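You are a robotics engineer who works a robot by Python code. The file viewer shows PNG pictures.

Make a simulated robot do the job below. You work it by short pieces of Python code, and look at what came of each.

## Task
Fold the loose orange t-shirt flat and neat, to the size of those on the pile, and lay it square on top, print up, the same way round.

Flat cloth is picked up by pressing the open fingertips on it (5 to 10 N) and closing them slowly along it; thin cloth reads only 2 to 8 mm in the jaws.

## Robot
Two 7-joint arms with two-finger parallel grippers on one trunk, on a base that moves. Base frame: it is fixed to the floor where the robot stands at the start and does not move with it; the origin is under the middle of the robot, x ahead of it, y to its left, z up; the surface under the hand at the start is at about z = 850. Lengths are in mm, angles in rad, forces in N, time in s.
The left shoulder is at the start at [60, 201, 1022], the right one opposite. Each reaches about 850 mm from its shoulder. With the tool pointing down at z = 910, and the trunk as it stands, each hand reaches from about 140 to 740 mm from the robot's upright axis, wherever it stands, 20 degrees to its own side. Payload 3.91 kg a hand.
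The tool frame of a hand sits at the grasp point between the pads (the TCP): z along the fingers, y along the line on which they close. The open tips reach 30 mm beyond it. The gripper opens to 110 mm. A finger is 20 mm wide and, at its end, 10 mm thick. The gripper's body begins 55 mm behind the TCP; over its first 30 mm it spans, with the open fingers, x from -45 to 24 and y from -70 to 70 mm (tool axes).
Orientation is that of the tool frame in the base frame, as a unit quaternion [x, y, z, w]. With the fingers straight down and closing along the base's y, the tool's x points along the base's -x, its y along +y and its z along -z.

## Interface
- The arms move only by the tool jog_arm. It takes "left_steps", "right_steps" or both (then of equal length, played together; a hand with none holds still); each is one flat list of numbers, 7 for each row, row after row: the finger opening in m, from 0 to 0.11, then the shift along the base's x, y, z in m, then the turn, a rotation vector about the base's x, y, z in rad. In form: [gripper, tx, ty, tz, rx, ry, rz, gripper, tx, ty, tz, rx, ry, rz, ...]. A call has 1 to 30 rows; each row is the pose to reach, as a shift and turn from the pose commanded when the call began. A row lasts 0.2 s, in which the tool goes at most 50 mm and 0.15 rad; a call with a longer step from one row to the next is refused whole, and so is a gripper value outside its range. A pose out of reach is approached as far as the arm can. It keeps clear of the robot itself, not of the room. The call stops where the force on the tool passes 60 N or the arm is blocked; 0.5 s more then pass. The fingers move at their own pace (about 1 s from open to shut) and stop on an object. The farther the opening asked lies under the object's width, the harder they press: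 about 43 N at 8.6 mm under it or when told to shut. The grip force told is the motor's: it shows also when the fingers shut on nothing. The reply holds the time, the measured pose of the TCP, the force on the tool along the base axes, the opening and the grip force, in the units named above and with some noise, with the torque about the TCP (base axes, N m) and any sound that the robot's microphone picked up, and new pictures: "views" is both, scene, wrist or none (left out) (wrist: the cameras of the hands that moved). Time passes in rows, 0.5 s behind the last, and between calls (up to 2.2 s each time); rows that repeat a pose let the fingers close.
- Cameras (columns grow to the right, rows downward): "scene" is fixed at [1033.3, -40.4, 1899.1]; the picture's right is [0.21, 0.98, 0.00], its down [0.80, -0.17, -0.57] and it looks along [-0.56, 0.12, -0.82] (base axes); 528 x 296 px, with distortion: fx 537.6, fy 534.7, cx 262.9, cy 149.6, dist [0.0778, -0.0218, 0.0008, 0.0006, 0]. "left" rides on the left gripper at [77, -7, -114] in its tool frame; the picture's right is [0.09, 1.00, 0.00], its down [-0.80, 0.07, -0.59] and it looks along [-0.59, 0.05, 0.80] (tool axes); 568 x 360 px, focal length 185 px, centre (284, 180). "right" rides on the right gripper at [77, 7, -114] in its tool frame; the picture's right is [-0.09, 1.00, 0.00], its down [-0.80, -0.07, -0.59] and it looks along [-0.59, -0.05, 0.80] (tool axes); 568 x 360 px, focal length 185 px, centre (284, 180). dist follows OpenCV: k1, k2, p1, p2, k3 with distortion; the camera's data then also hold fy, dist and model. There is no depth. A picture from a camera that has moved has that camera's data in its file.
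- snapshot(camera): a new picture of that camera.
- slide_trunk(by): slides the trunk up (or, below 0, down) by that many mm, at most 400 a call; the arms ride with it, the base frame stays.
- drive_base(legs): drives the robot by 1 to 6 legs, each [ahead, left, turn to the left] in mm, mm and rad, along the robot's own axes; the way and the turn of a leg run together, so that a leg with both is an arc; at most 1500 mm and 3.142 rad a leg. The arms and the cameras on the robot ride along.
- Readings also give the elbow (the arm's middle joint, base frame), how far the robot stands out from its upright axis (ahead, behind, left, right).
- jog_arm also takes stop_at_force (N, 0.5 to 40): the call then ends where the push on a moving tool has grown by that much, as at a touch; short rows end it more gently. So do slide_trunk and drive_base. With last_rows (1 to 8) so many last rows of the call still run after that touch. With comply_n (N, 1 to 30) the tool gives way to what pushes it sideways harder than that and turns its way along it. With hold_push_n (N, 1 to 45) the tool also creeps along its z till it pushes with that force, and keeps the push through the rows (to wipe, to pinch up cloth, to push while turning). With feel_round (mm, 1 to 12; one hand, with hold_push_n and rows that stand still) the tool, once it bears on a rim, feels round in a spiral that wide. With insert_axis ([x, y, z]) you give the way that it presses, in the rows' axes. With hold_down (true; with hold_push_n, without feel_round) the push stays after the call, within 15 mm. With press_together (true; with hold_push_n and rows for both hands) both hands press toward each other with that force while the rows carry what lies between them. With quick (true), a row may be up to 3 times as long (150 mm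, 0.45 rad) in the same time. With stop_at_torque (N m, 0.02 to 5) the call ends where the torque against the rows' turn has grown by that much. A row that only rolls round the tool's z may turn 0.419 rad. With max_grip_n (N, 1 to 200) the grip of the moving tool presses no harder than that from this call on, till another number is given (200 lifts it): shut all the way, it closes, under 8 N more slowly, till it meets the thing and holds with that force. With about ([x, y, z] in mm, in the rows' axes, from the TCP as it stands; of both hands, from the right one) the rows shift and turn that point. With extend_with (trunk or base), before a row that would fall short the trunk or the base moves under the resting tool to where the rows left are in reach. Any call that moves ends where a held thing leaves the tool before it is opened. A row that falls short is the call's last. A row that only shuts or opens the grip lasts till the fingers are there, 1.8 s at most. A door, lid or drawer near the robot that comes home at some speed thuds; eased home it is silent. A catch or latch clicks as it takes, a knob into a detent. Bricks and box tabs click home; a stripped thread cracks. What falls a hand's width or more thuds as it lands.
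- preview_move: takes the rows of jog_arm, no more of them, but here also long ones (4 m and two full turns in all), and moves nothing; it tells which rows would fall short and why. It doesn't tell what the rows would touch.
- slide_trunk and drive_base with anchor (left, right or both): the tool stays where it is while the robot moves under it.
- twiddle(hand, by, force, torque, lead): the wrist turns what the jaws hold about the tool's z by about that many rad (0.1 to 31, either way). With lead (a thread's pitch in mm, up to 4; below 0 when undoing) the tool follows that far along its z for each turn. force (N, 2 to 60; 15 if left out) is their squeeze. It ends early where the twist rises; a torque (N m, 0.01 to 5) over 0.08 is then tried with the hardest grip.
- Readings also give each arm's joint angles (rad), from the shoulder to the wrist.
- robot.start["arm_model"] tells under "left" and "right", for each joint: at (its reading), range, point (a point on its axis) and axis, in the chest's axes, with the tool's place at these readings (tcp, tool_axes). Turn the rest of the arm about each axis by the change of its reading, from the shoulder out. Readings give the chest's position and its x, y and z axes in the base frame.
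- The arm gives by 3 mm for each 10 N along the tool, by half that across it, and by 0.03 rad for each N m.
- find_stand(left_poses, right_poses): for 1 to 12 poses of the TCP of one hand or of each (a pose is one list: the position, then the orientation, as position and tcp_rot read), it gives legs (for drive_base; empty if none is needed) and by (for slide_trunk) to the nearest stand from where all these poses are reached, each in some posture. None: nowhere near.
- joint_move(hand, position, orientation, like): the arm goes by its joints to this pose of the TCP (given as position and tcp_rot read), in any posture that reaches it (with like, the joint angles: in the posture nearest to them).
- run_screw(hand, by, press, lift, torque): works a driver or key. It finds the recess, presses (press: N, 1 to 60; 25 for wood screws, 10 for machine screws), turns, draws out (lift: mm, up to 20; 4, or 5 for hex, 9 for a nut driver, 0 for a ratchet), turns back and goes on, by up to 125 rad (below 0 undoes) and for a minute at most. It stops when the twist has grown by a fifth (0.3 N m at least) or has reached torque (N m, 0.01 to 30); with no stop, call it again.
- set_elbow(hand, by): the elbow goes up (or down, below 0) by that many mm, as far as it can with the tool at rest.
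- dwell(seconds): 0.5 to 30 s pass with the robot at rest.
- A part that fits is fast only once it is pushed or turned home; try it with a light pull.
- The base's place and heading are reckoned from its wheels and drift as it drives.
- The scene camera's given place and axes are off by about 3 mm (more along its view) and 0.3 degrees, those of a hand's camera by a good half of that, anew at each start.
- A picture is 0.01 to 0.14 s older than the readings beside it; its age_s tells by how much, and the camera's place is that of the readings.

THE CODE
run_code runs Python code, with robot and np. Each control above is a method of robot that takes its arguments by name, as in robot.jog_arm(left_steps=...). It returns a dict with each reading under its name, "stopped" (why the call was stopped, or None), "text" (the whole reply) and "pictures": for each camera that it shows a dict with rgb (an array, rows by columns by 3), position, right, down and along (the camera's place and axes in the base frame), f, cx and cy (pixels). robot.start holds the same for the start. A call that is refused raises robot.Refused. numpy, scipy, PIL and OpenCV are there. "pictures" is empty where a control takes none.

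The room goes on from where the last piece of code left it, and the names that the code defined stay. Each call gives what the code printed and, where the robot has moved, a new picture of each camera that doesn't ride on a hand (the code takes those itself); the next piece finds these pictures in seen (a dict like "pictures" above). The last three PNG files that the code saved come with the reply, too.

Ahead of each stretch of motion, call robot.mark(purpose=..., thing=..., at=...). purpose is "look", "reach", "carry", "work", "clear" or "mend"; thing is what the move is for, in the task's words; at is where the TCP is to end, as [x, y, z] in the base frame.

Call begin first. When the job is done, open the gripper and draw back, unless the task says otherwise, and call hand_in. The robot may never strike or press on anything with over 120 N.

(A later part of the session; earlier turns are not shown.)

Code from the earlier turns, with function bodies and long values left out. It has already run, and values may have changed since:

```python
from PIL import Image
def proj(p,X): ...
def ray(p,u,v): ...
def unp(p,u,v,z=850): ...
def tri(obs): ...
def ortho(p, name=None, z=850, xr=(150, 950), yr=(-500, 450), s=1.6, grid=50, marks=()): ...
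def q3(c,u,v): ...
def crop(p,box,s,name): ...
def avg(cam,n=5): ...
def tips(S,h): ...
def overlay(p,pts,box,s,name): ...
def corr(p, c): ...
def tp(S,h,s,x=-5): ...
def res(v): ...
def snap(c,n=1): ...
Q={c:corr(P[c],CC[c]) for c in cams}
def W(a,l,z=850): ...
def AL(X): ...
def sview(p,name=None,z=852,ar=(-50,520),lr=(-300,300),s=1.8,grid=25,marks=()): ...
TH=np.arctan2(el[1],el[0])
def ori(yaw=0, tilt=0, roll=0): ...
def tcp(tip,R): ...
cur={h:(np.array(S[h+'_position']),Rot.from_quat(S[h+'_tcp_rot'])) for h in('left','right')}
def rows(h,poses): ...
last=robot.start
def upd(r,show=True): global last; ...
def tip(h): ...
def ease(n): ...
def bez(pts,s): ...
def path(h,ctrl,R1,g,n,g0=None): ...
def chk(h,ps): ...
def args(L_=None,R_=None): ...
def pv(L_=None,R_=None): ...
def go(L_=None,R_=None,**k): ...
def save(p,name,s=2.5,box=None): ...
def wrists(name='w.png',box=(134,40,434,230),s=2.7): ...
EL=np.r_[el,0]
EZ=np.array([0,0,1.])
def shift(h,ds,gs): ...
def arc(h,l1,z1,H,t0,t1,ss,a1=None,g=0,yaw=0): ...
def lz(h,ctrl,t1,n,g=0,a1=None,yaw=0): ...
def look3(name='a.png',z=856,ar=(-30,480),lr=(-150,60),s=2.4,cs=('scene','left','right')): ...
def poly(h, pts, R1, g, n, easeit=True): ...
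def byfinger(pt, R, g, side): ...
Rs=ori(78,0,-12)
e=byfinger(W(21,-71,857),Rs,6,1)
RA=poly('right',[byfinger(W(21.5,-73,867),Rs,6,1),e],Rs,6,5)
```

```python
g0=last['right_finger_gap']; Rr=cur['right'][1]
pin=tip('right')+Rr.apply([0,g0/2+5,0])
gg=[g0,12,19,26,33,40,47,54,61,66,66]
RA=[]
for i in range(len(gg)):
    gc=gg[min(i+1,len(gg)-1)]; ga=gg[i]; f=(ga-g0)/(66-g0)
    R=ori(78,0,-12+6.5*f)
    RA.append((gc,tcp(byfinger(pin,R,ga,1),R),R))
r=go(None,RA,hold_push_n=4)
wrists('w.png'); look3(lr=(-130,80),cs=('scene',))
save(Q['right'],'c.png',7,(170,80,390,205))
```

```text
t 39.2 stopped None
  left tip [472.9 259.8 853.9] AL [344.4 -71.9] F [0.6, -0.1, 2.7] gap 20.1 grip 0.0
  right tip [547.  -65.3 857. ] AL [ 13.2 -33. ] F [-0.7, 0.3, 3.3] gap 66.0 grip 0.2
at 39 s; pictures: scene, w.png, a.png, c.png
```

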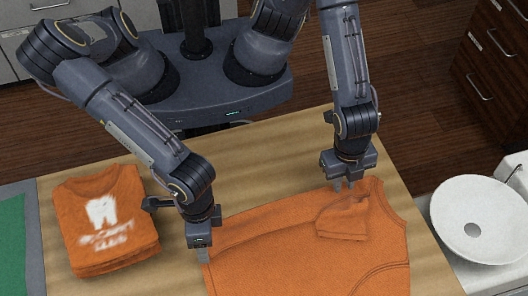

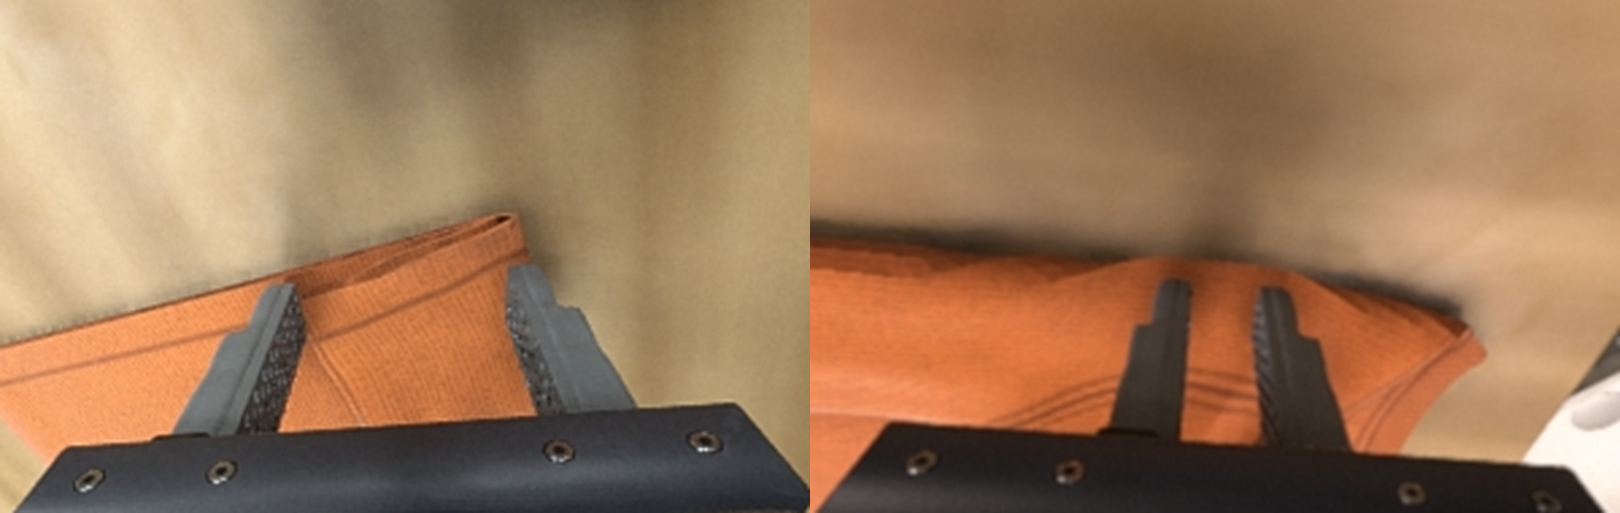

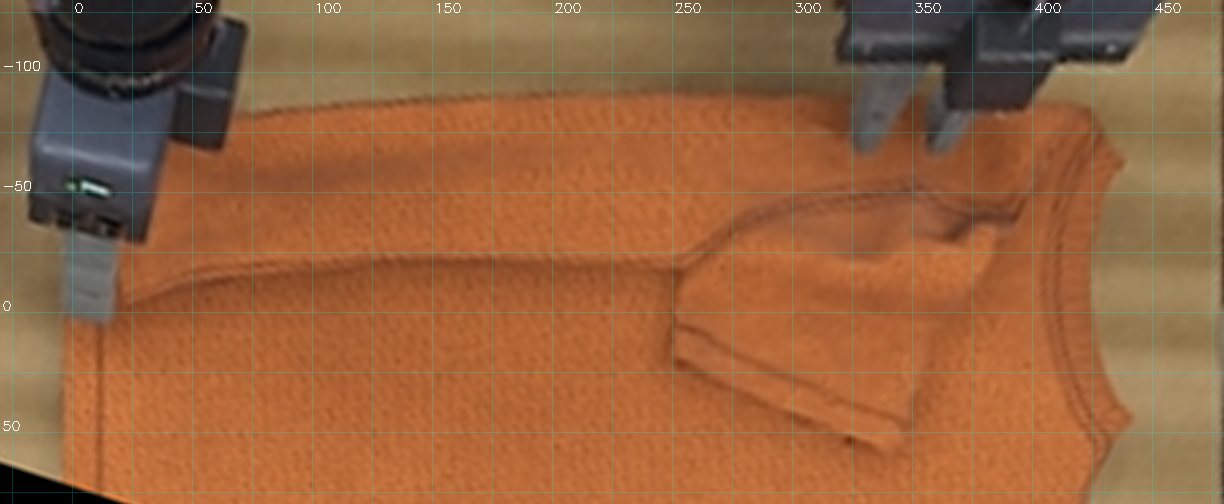

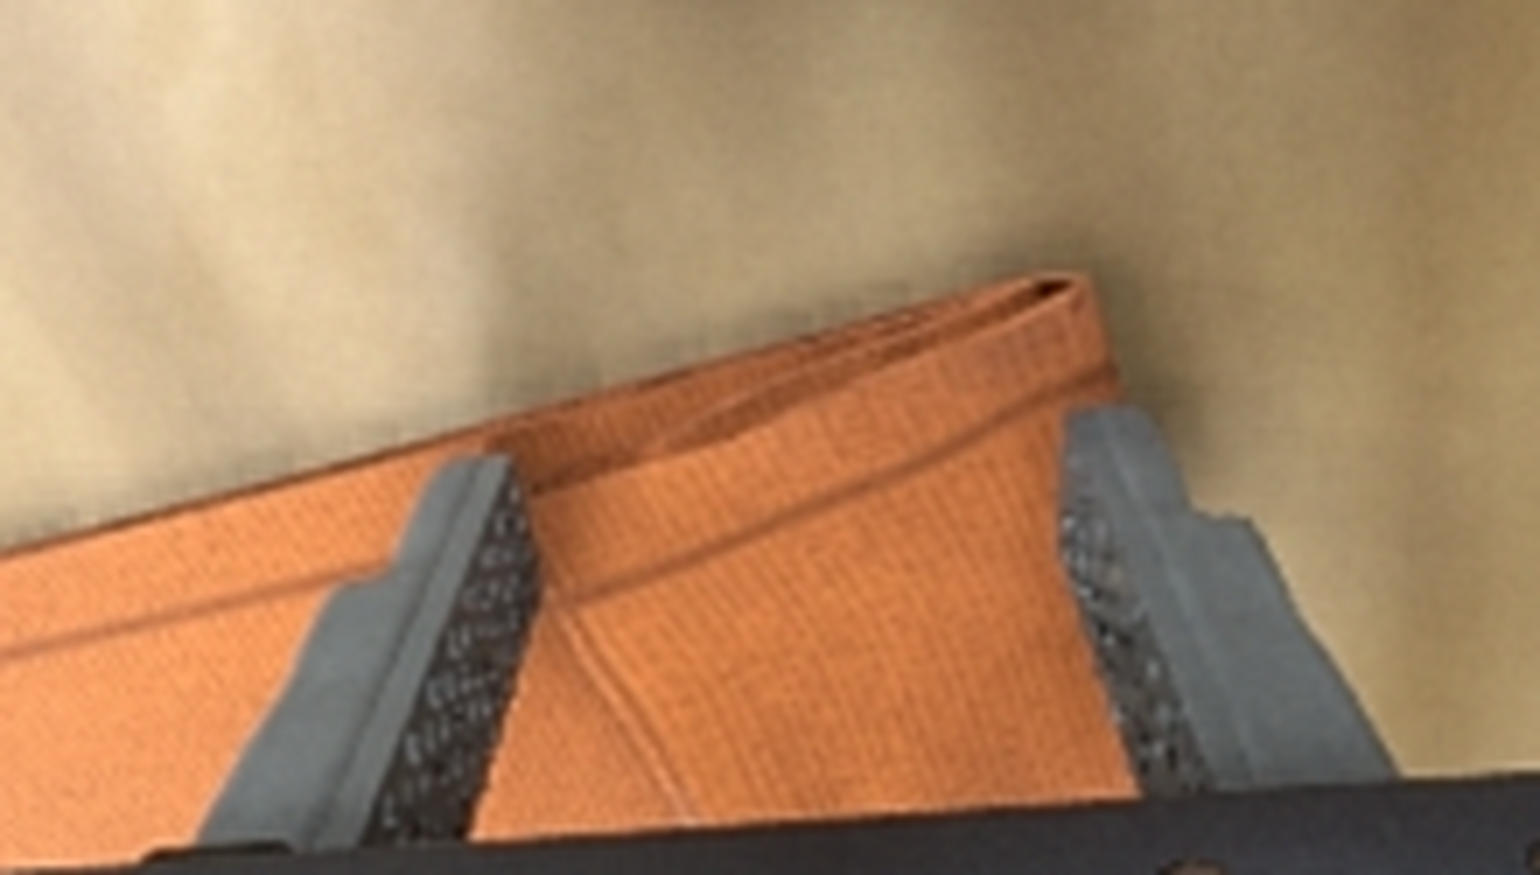

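```python
robot.mark(purpose='work',thing='slide the t-shirt nearer',at=[float(x) for x in cur['left'][0]-125*EL])
ds=[-35*s*EL for s in ease(6)]
r=go(shift('left',ds,[20]*6),shift('right',ds,[66]*6),hold_push_n=4)
wrists('w.png'); look3(lr=(-160,160),cs=('scene',))
```

```text
t 40.8 stopped None
  left tip [439.8 256.3 853.5] AL [ 344.4 -105.1] F [2.0, 0.4, 6.6] gap 20.1 grip 0.0
  right tip [513.8 -69.  856.7] AL [ 13.1 -66.4] F [2.1, -0.3, 6.9] gap 65.6 grip 0.1
at 41 s; pictures: scene, w.png, a.png
```

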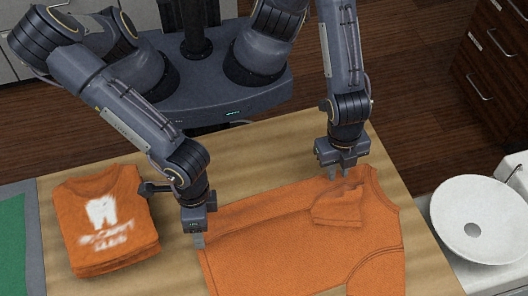

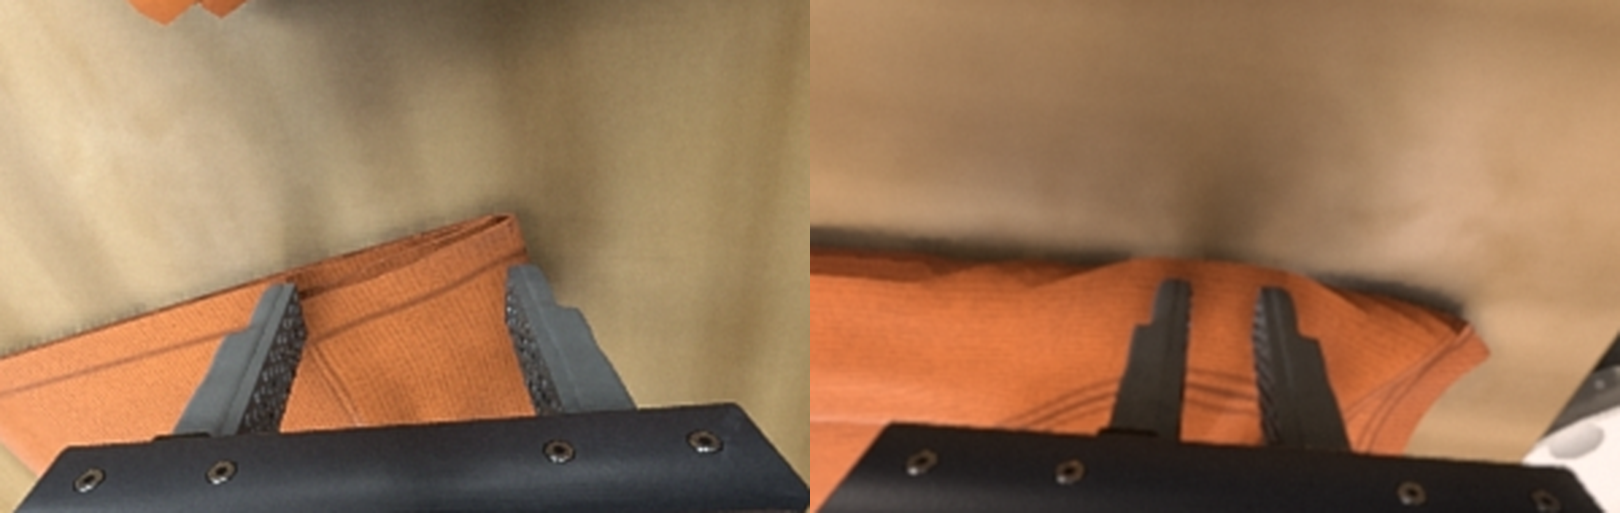

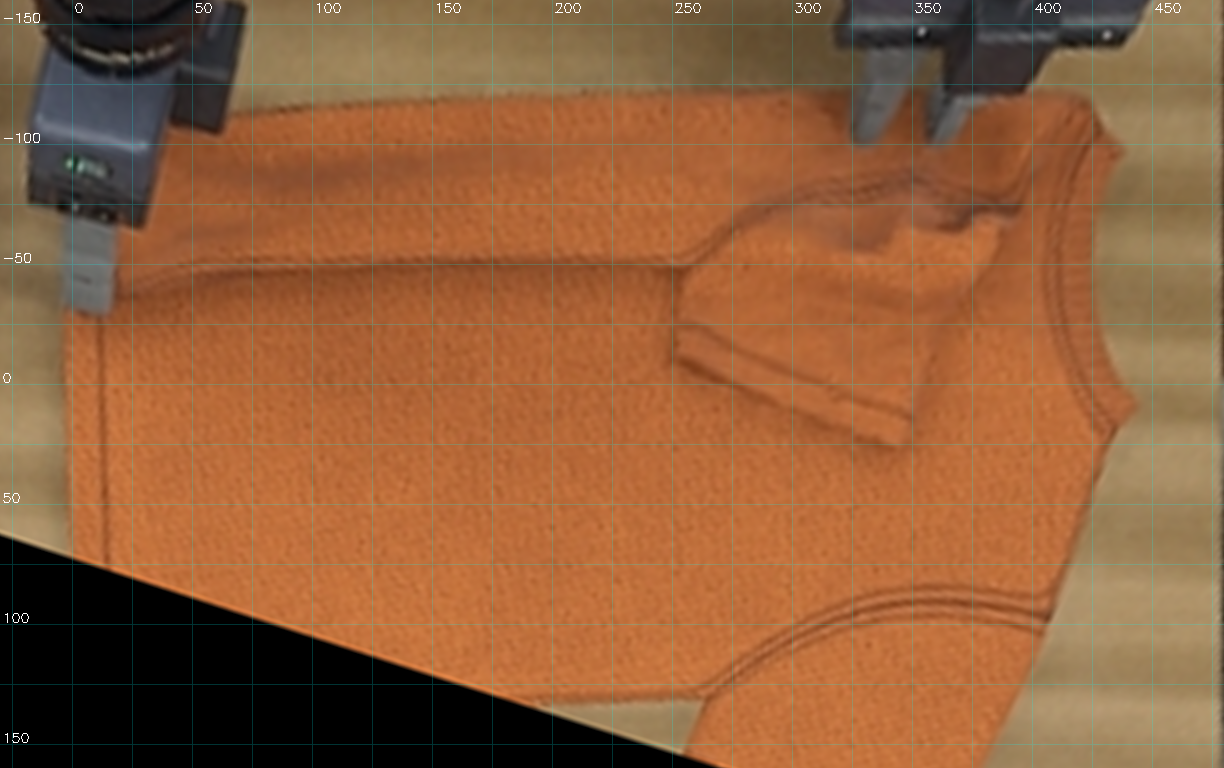

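```python
ds=[-100*s*EL for s in ease(12)]
r=go(shift('left',ds,[20]*12),shift('right',ds,[66]*12),hold_push_n=4)
wrists('w.png'); look3(lr=(-260,160),cs=('scene',))
```

```text
t 43.7 stopped None
  left tip [340.  245.6 853.8] AL [ 344.5 -205.5] F [2.3, -0.5, 5.1] gap 20.1 grip 0.1
  right tip [414.1 -79.3 856.9] AL [  13.5 -166.7] F [1.6, -0.2, 4.7] gap 65.6 grip 0.1
at 44 s; pictures: scene, w.png, a.png
```

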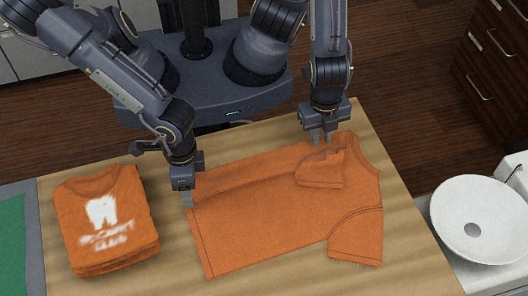

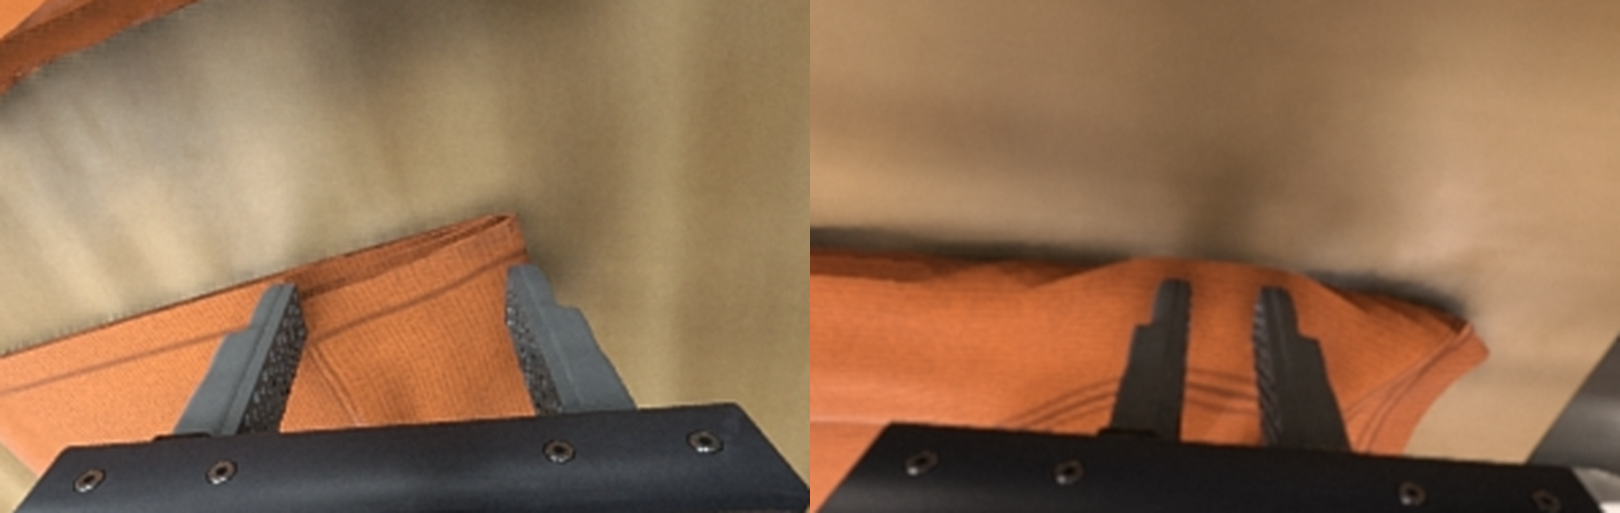

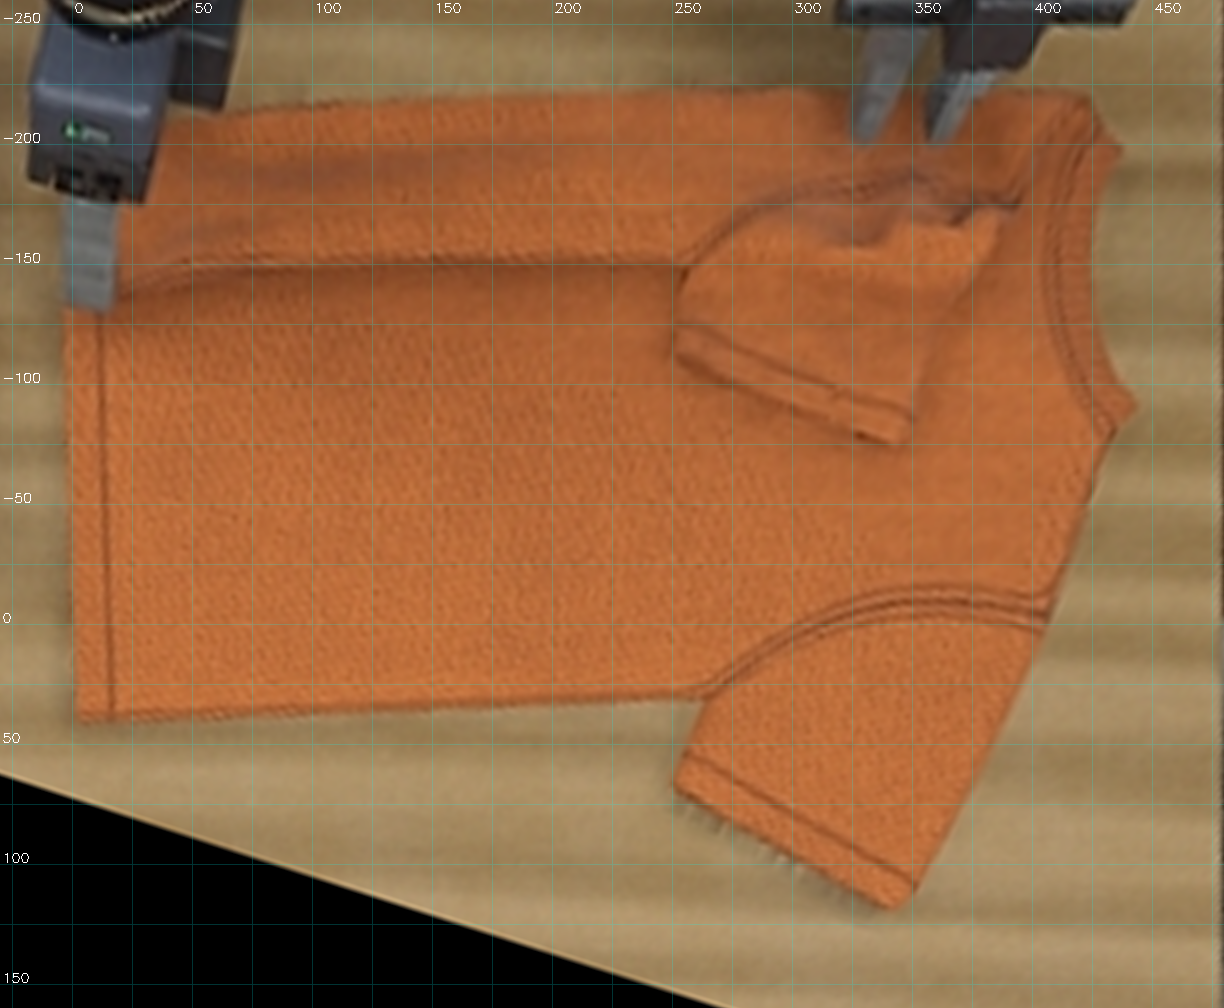

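```python
O=W(-4,-126)[:2]; TH=TH+np.radians(2.4)
el=np.array([np.cos(TH),np.sin(TH)]); ea=np.array([-el[1],el[0]]); EA=np.r_[ea,0];EL=np.r_[el,0]
RL=ori(-90); RR=ori(90)
tl=W(330,237,868); tr=W(15,147,868)
LA=path('left',[tip('left')+[0,0,60],tl+[0,0,50],tl],RL,32,16); RA=path('right',[tip('right')+[0,0,55],tr+[0,0,45],tr],RR,32,16)
RA=[(66 if i<3 else g,p,R) for i,(g,p,R) in enumerate(RA)]; LA=[(20 if i<3 else g,p,R) for i,(g,p,R) in enumerate(LA)]
pv(LA,RA)
robot.mark(purpose='reach',thing='far sleeve and hem corner of the t-shirt',at=[float(x) for x in tcp(W(330,237,852),RL)])
r=go(LA,RA)
wrists('w.png'); look3(lr=(-120,290),cs=('scene',))
def fm(h):
    p,R=cur[h]; g=last[h+'_finger_gap']/2
    return [AL(p+R.apply([x,s*(g+t),30])) for s in(-1,1) for x in(-5,5) for t in(0,10)]
Image.fromarray(np.hstack([sview(Q['right'],ar=(-50,100),lr=(70,220),s=5,marks=fm('right')),sview(Q['left'],ar=(240,390),lr=(150,300),s=5,marks=fm('left'))])).save('b.png')
```

```text
[array([40.137,  0.135]), array([2.4963e+01, 2.4000e-02])] every row is in reach
t 47.4 stopped None
  left tip [641.2 269.5 865.9] AL [330.3 236.6] F [0.1, -0.2, 0.0] gap 32.0 grip 0.0
  right tip [599.  -56.3 865.9] AL [ 14.4 146.4] F [0.0, 0.0, 0.2] gap 32.0 grip 0.1
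at 47 s; pictures: scene, w.png, a.png, b.png
```

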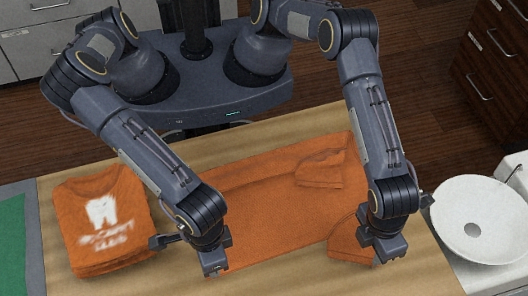

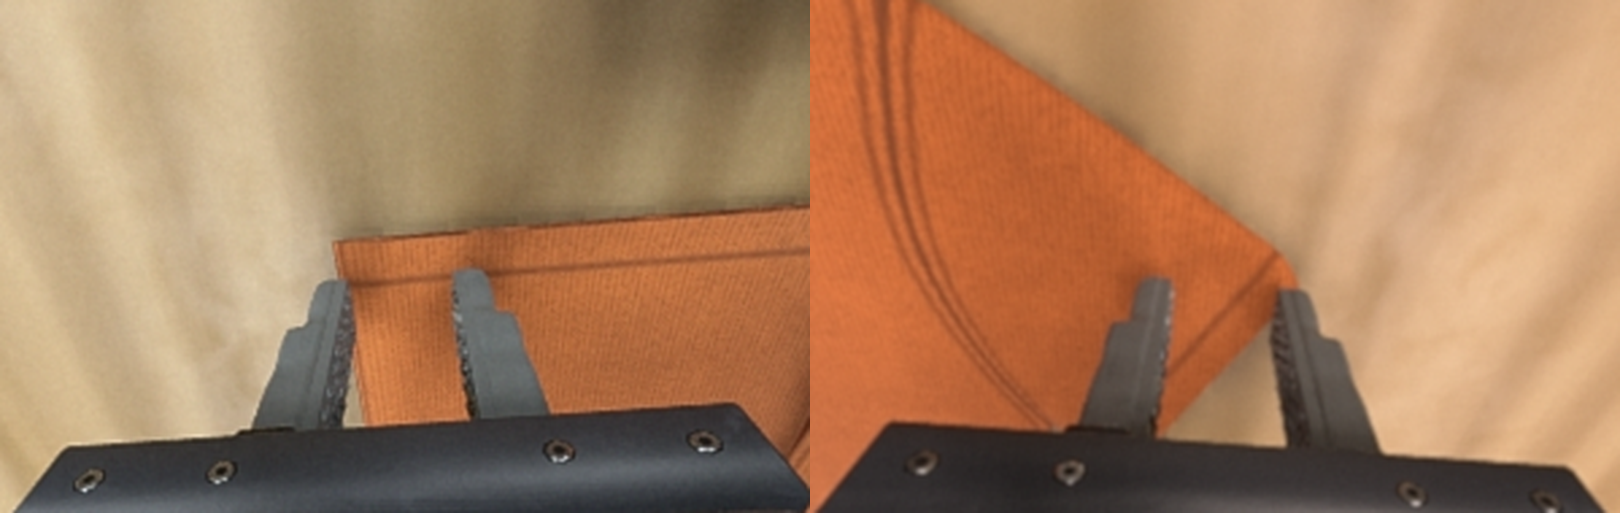

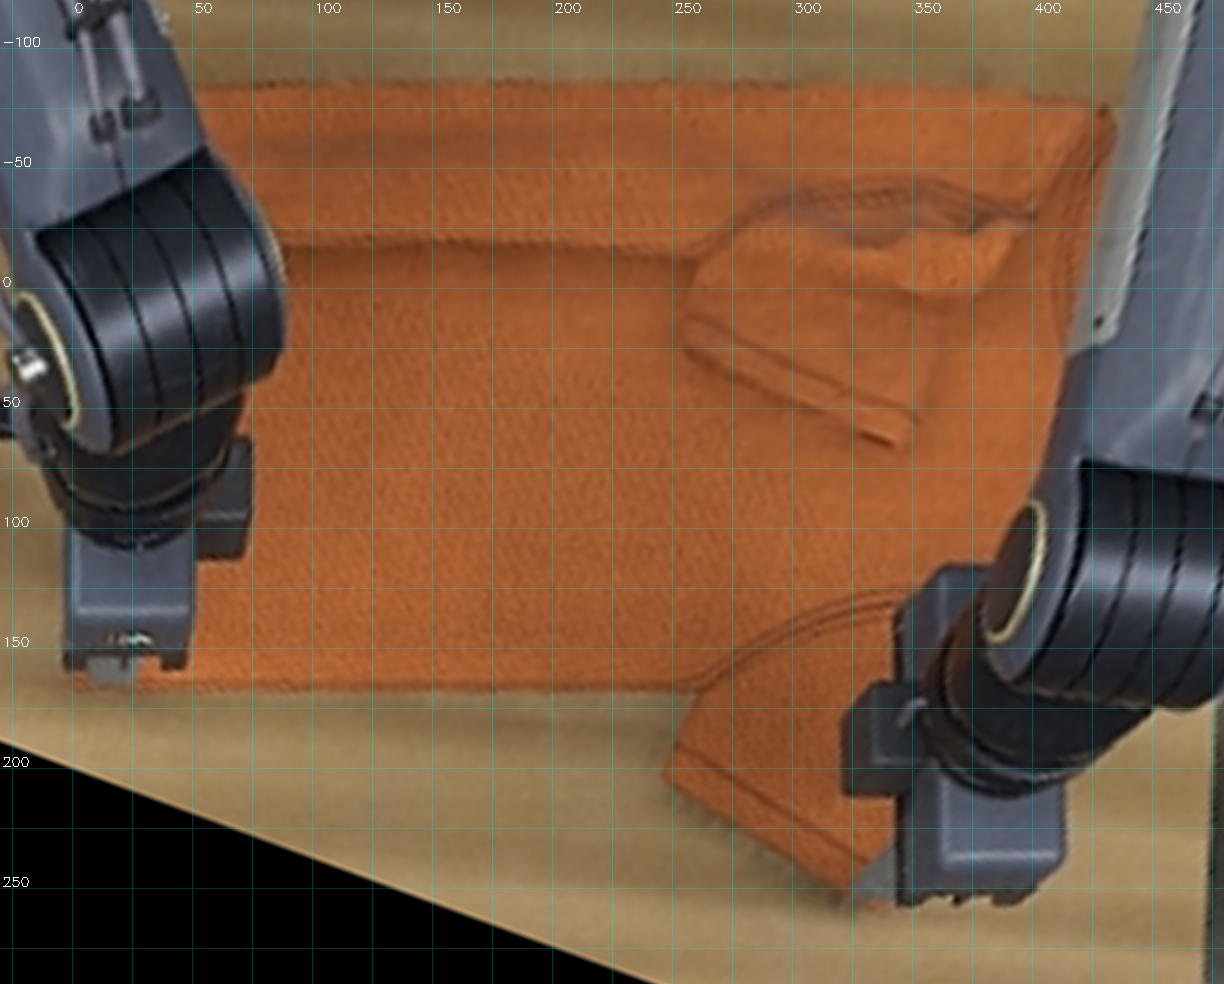

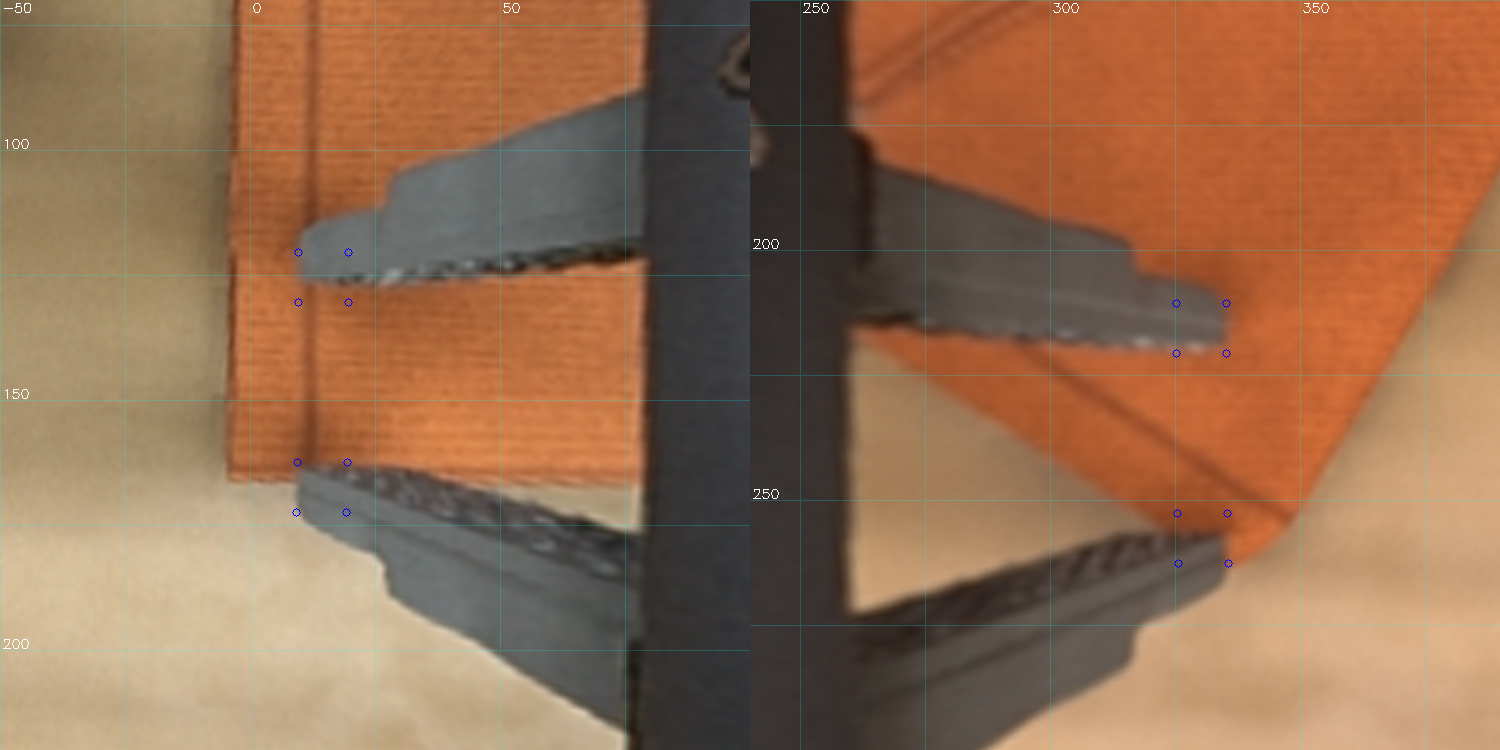

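```python
f=[.5,1,1,1,1,1]
r=go(shift('left',[k*(4*EA+1*EL-9*EZ) for k in f],[32]*6),shift('right',[k*(-2*EA-1.5*EL-9*EZ) for k in f],[32]*6),hold_push_n=7)
wrists('w0.png')
l_in={h:AL(tip(h))[1]-16 for h in cur}; print(l_in)
gs=[27,22,17,12,6,0,0,0,0]
fr=[0,.15,.33,.5,.68,.87,1,1,1]
r=go(shift('left',[-14*f*EL for f in fr],gs),shift('right',[-14*f*EL for f in fr],gs),hold_push_n=7)
wrists('w.png'); look3(lr=(-120,290),cs=('scene',))
```

```text
t 48.7 stopped None
  left tip [641.5 273.5 851.3] AL [334.2 237.4] F [-1.2, -0.5, 8.5] gap 32.0 grip 0.1
  right tip [597.7 -58.1 852.1] AL [ 12.9 144.8] F [0.8, 0.3, 8.7] gap 32.0 grip 0.1
{'left': np.float64(221.38676421514066), 'right': np.float64(128.78995119819373)}
t 51.3 stopped None
  left tip [628.9 271.7 851.5] AL [334.4 224.7] F [1.6, 0.2, 8.1] gap 2.7 grip 43.2
  right tip [585.2 -60.1 852.2] AL [ 12.8 132.1] F [1.9, 0.6, 6.1] gap 3.4 grip 43.3
at 51 s; pictures: scene, w0.png, w.png, a.png
```

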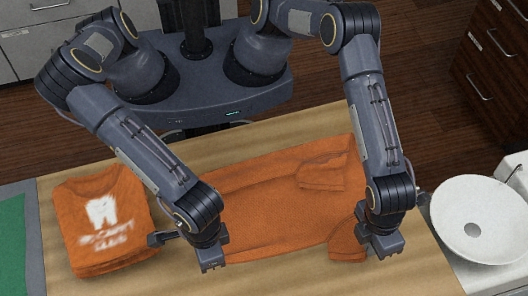

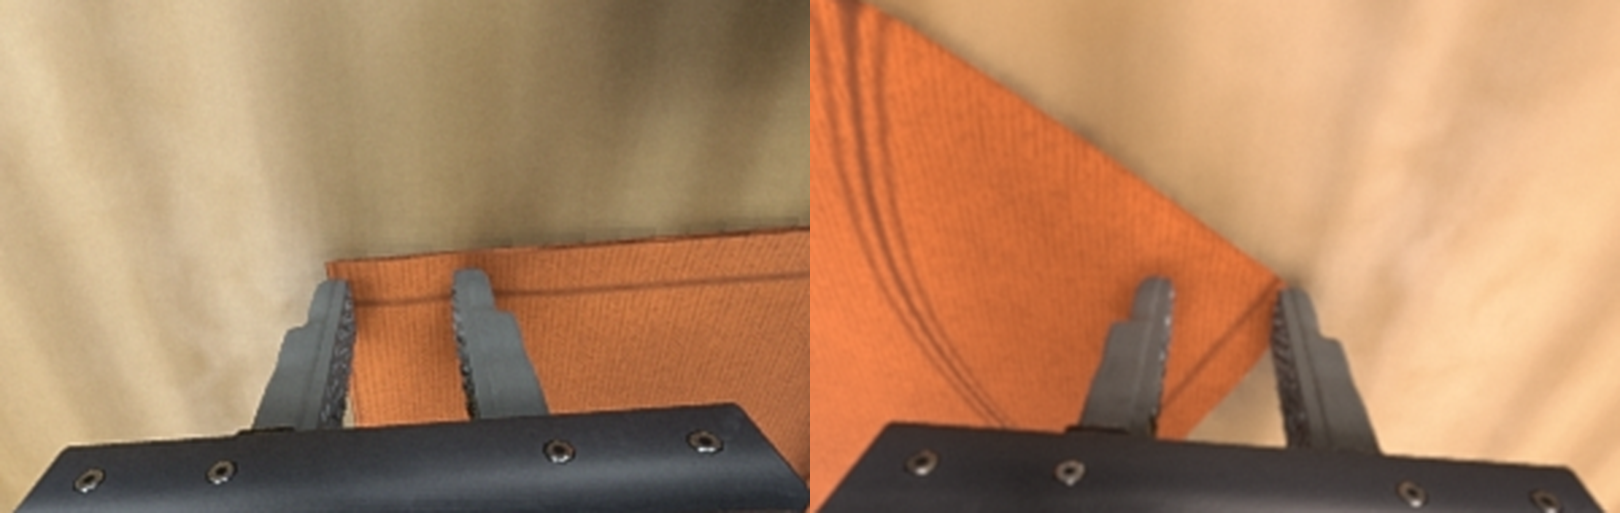

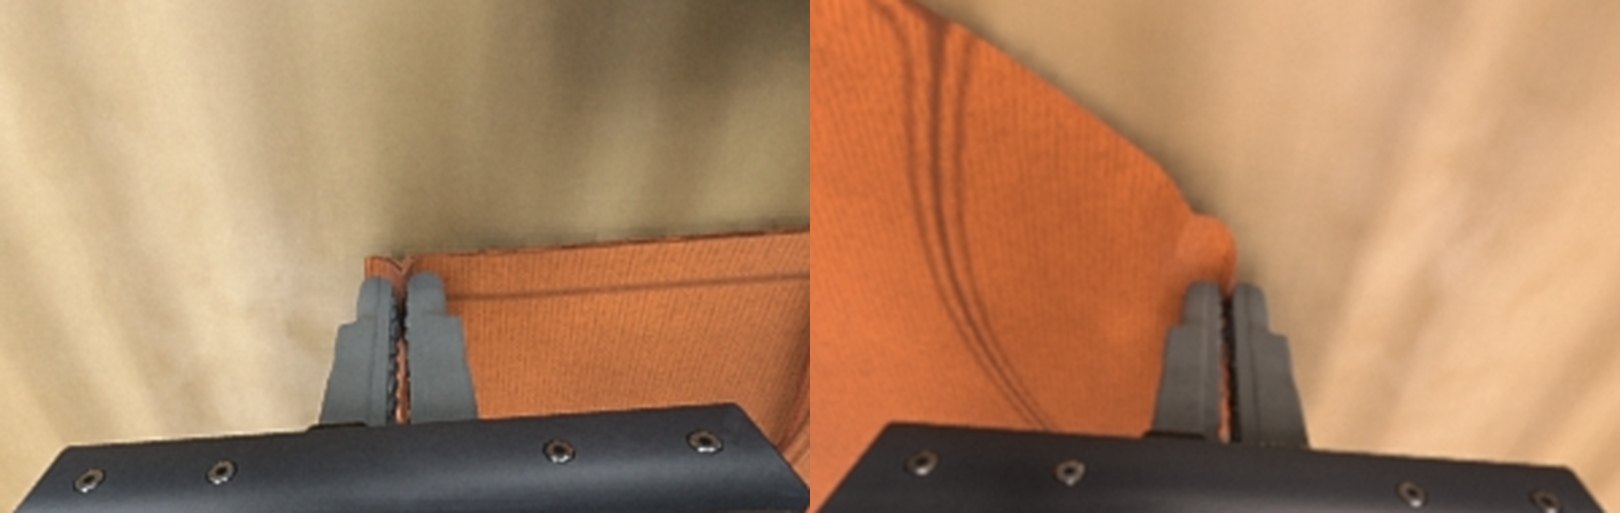

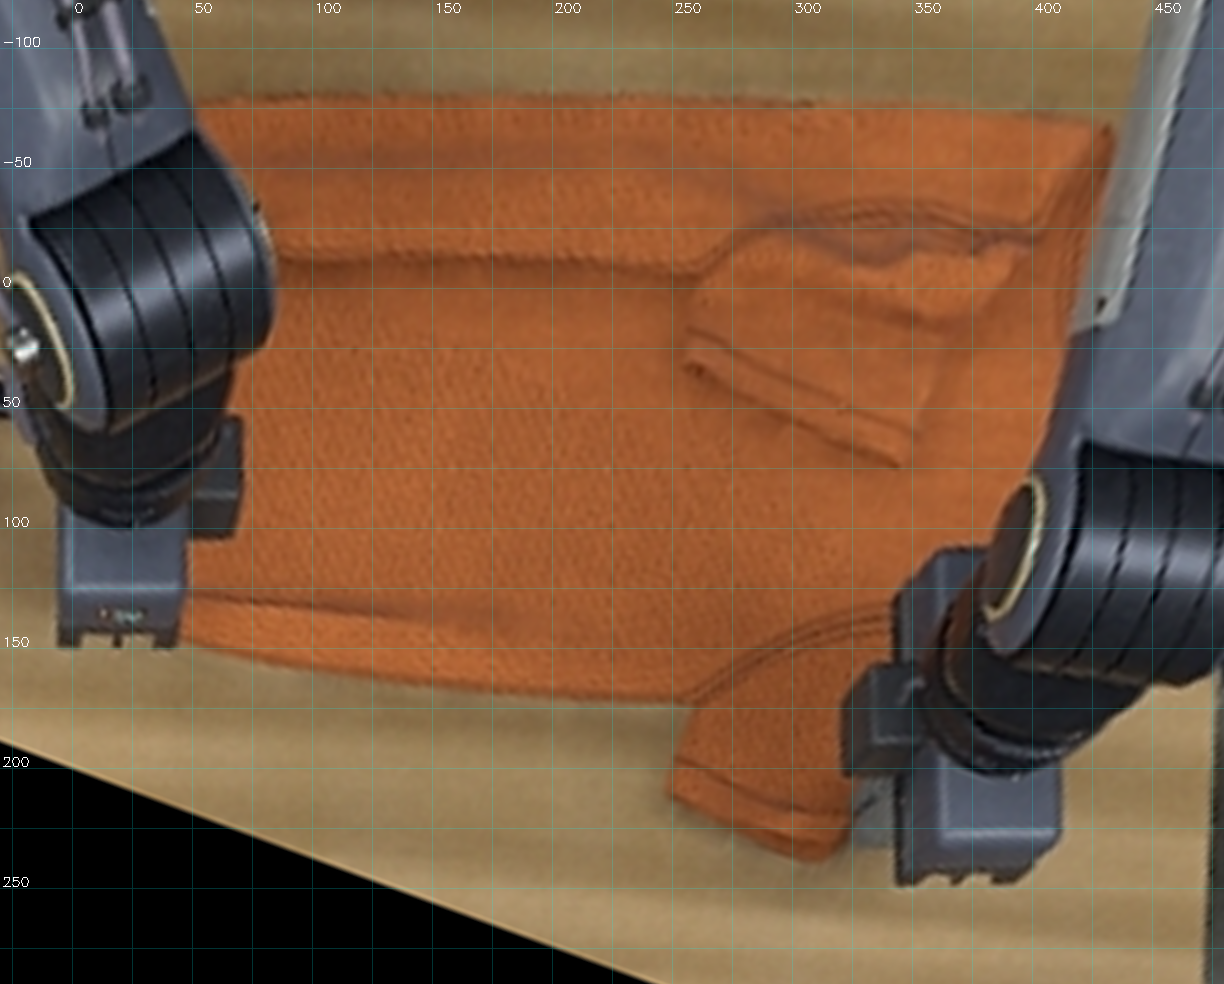

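```python
def arc2(h,l1,z1,H,Rf,ss,a1=None,g=0):
    t=tip(h); a0,l0=AL(t); a1=a0 if a1 is None else a1; out=[]
    for s in ss:
        s=min(s,1.); ph=np.pi*s; f=(1-np.cos(ph))/2; R=Rf(s)
        out.append((g,tcp(W(a0+(a1-a0)*f,l0+(l1-l0)*f,t[2]+(z1-t[2])*f+H*np.sin(ph)),R),R))
    return out
ss=ease(20)
LA=arc2('left',-2,886,88,lambda s:ori(-90,0,35*s),ss,a1=337); RA=arc2('right',76,870,20,lambda s:ori(90,0,-35*s),ss,a1=12)
pv(LA,RA)
robot.mark(purpose='work',thing='fold the far side of the t-shirt in',at=[float(x) for x in LA[-1][1]])
r=go(LA,RA)
wrists('w.png',box=(104,20,464,230),s=2.2); look3(lr=(-120,180),cs=('scene',))
```

```text
[array([26.98 ,  0.043]), array([7.767, 0.043])] every row is in reach
t 56.0 stopped None
  left tip [402.5 240.  882.1] AL [336.6  -3.9] F [0.3, -0.4, -0.3] gap 2.7 grip 43.1
  right tip [527.9 -69.3 866.7] AL [12.2 74.1] F [0.2, -0.1, 0.1] gap 3.4 grip 42.6
at 56 s; pictures: scene, w.png, a.png
```

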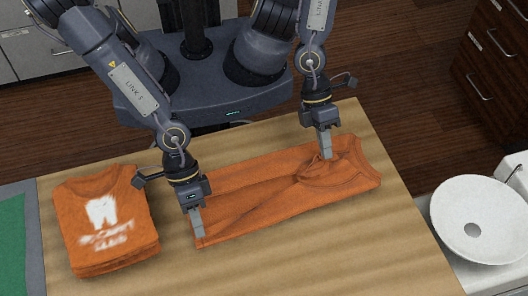

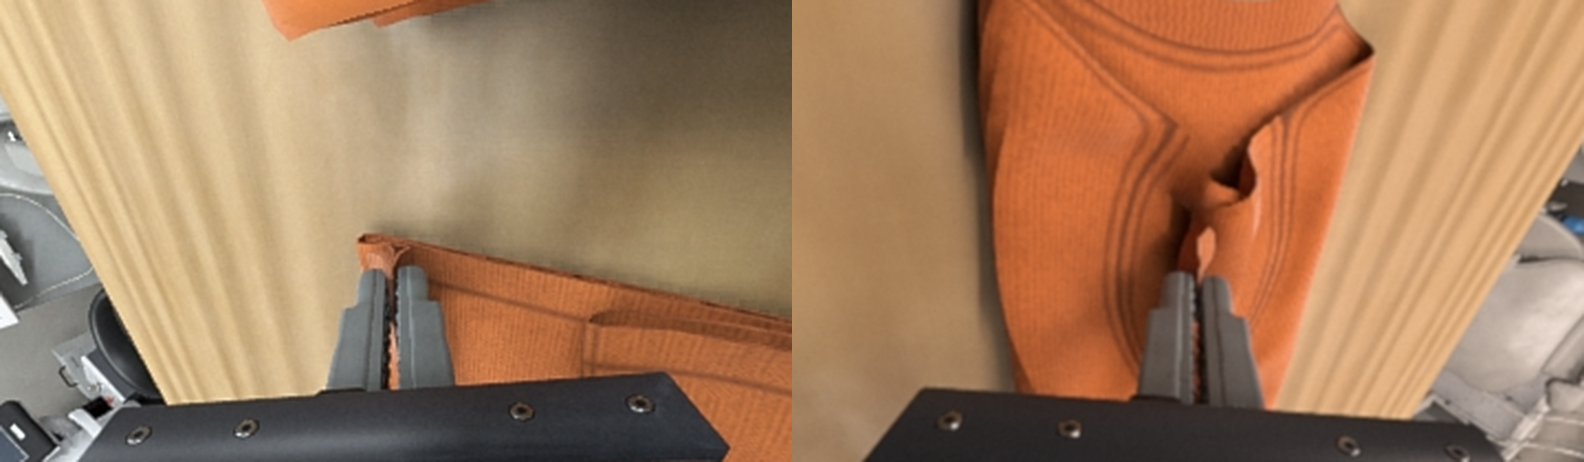

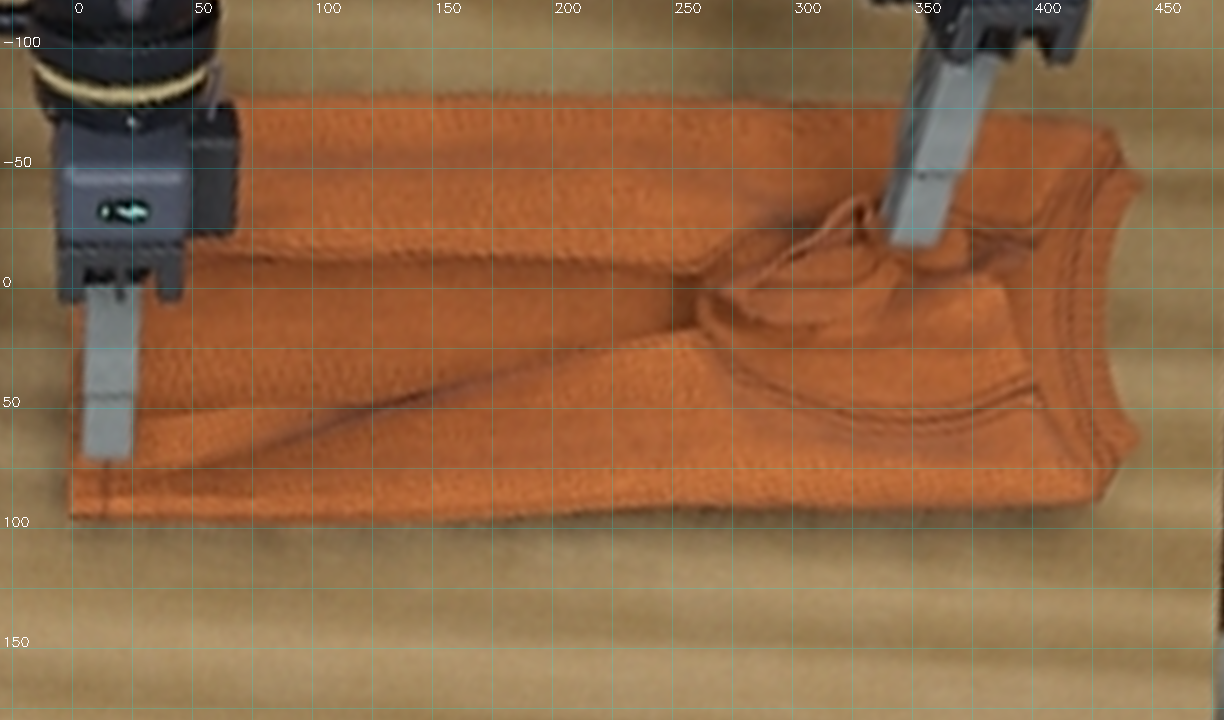

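```python
Rl=cur['left'][1]
LA=path('left',[W(341,50,940),W(341,108,974)],ori(-90,0,28),0,8)
robot.mark(purpose='mend',thing='lay the far sleeve of the t-shirt flat on its line',at=[float(x) for x in tcp(W(338,-8,872),Rl)])
sv=cur['left']; cur['left']=(LA[-1][1],LA[-1][2])
LB=path('left',[W(338,-8,873)],ori(-90,0,38),0,11); cur['left']=sv
pv(LA+LB)
r=go(LA+LB)
wrists('w.png',box=(104,20,464,230),s=2.2); look3(lr=(-120,180),cs=('scene',))
```

```text
[array([2.6282e+01, 2.3000e-02])] every row is in reach
t 60.5 stopped None
  left tip [398.6 241.1 873.4] AL [338.3  -7.6] F [0.5, 0.1, -0.1] gap 2.7 grip 43.0
  right tip [528.1 -69.2 866.7] AL [12.2 74.4] F [0.2, 0.1, 0.3] gap 3.4 grip 42.3
at 61 s; pictures: scene, w.png, a.png
```

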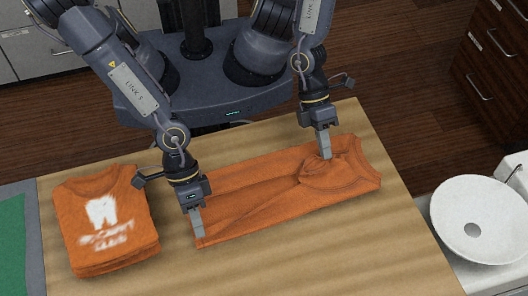

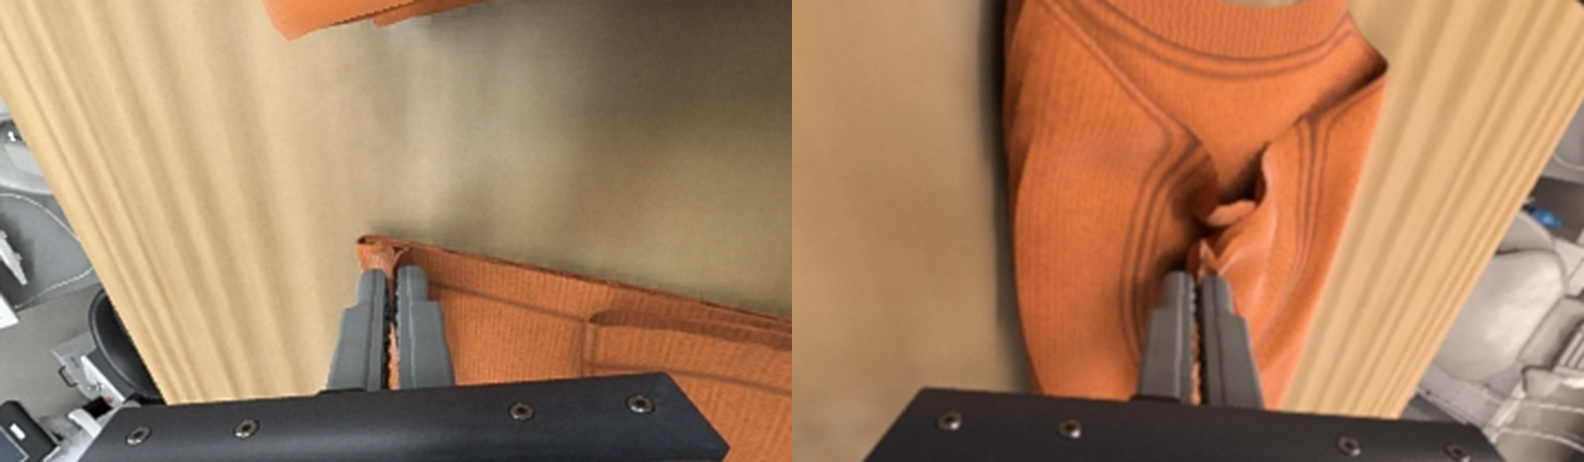

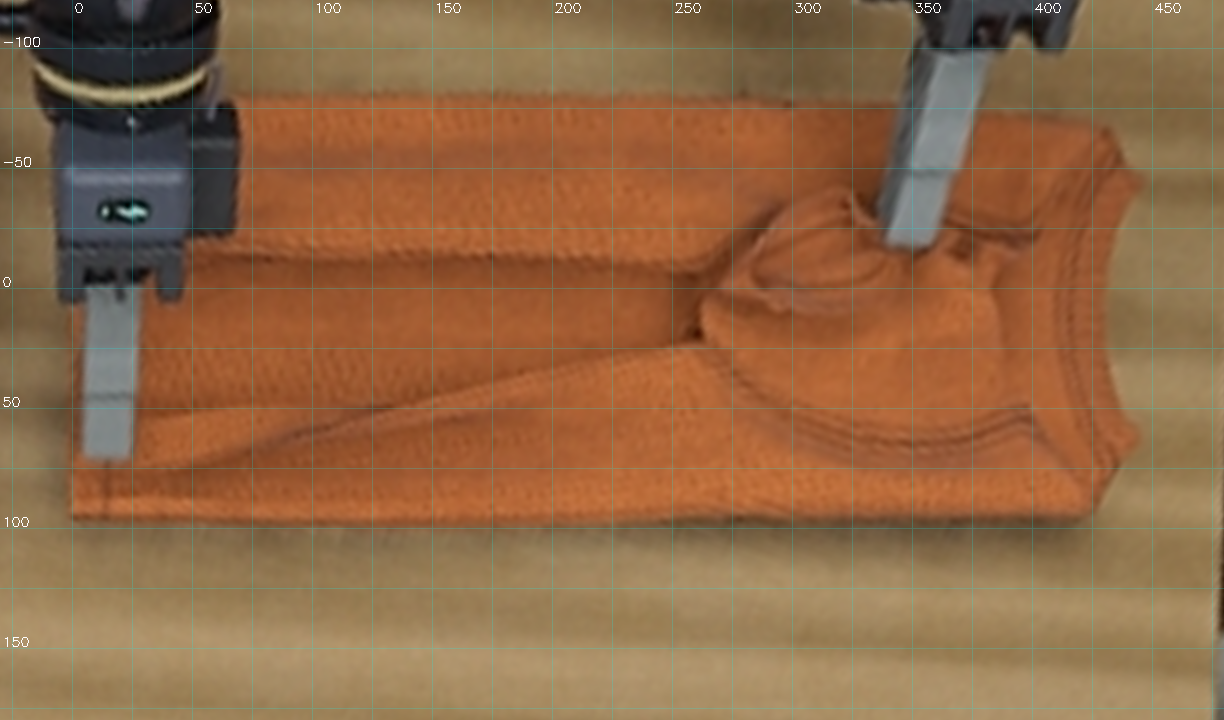

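```python
robot.mark(purpose='clear',thing='far side of the t-shirt',at=[float(x) for x in cur['left'][0]-45*EL+25*EZ])
dl=[(-5,0),(-11,0),(-13,0),(-15,3),(-19,8),(-28,14),(-40,20),(-46,24)]
dr=[(-1,0),(-3,0),(-3,0),(-4,3),(-6,8),(-12,12),(-22,16),(-28,18)]
gs=[0,0,18,32,32,32,32,32]
r=go(shift('left',[a*EL+b*EZ for a,b in dl],gs),shift('right',[a*EL+b*EZ for a,b in dr],gs))
wrists('w.png',box=(104,20,464,230),s=2.2); look3(lr=(-120,180),cs=('scene',))
```

```text
t 63.2 stopped None
  left tip [352.7 234.3 897.6] AL [338.4 -54. ] F [0.1, -0.5, -0.4] gap 31.6 grip 0.1
  right tip [501.1 -74.  885.2] AL [11.5 46.9] F [0.5, 0.1, -0.1] gap 32.3 grip 0.1
at 63 s; pictures: scene, w.png, a.png
```

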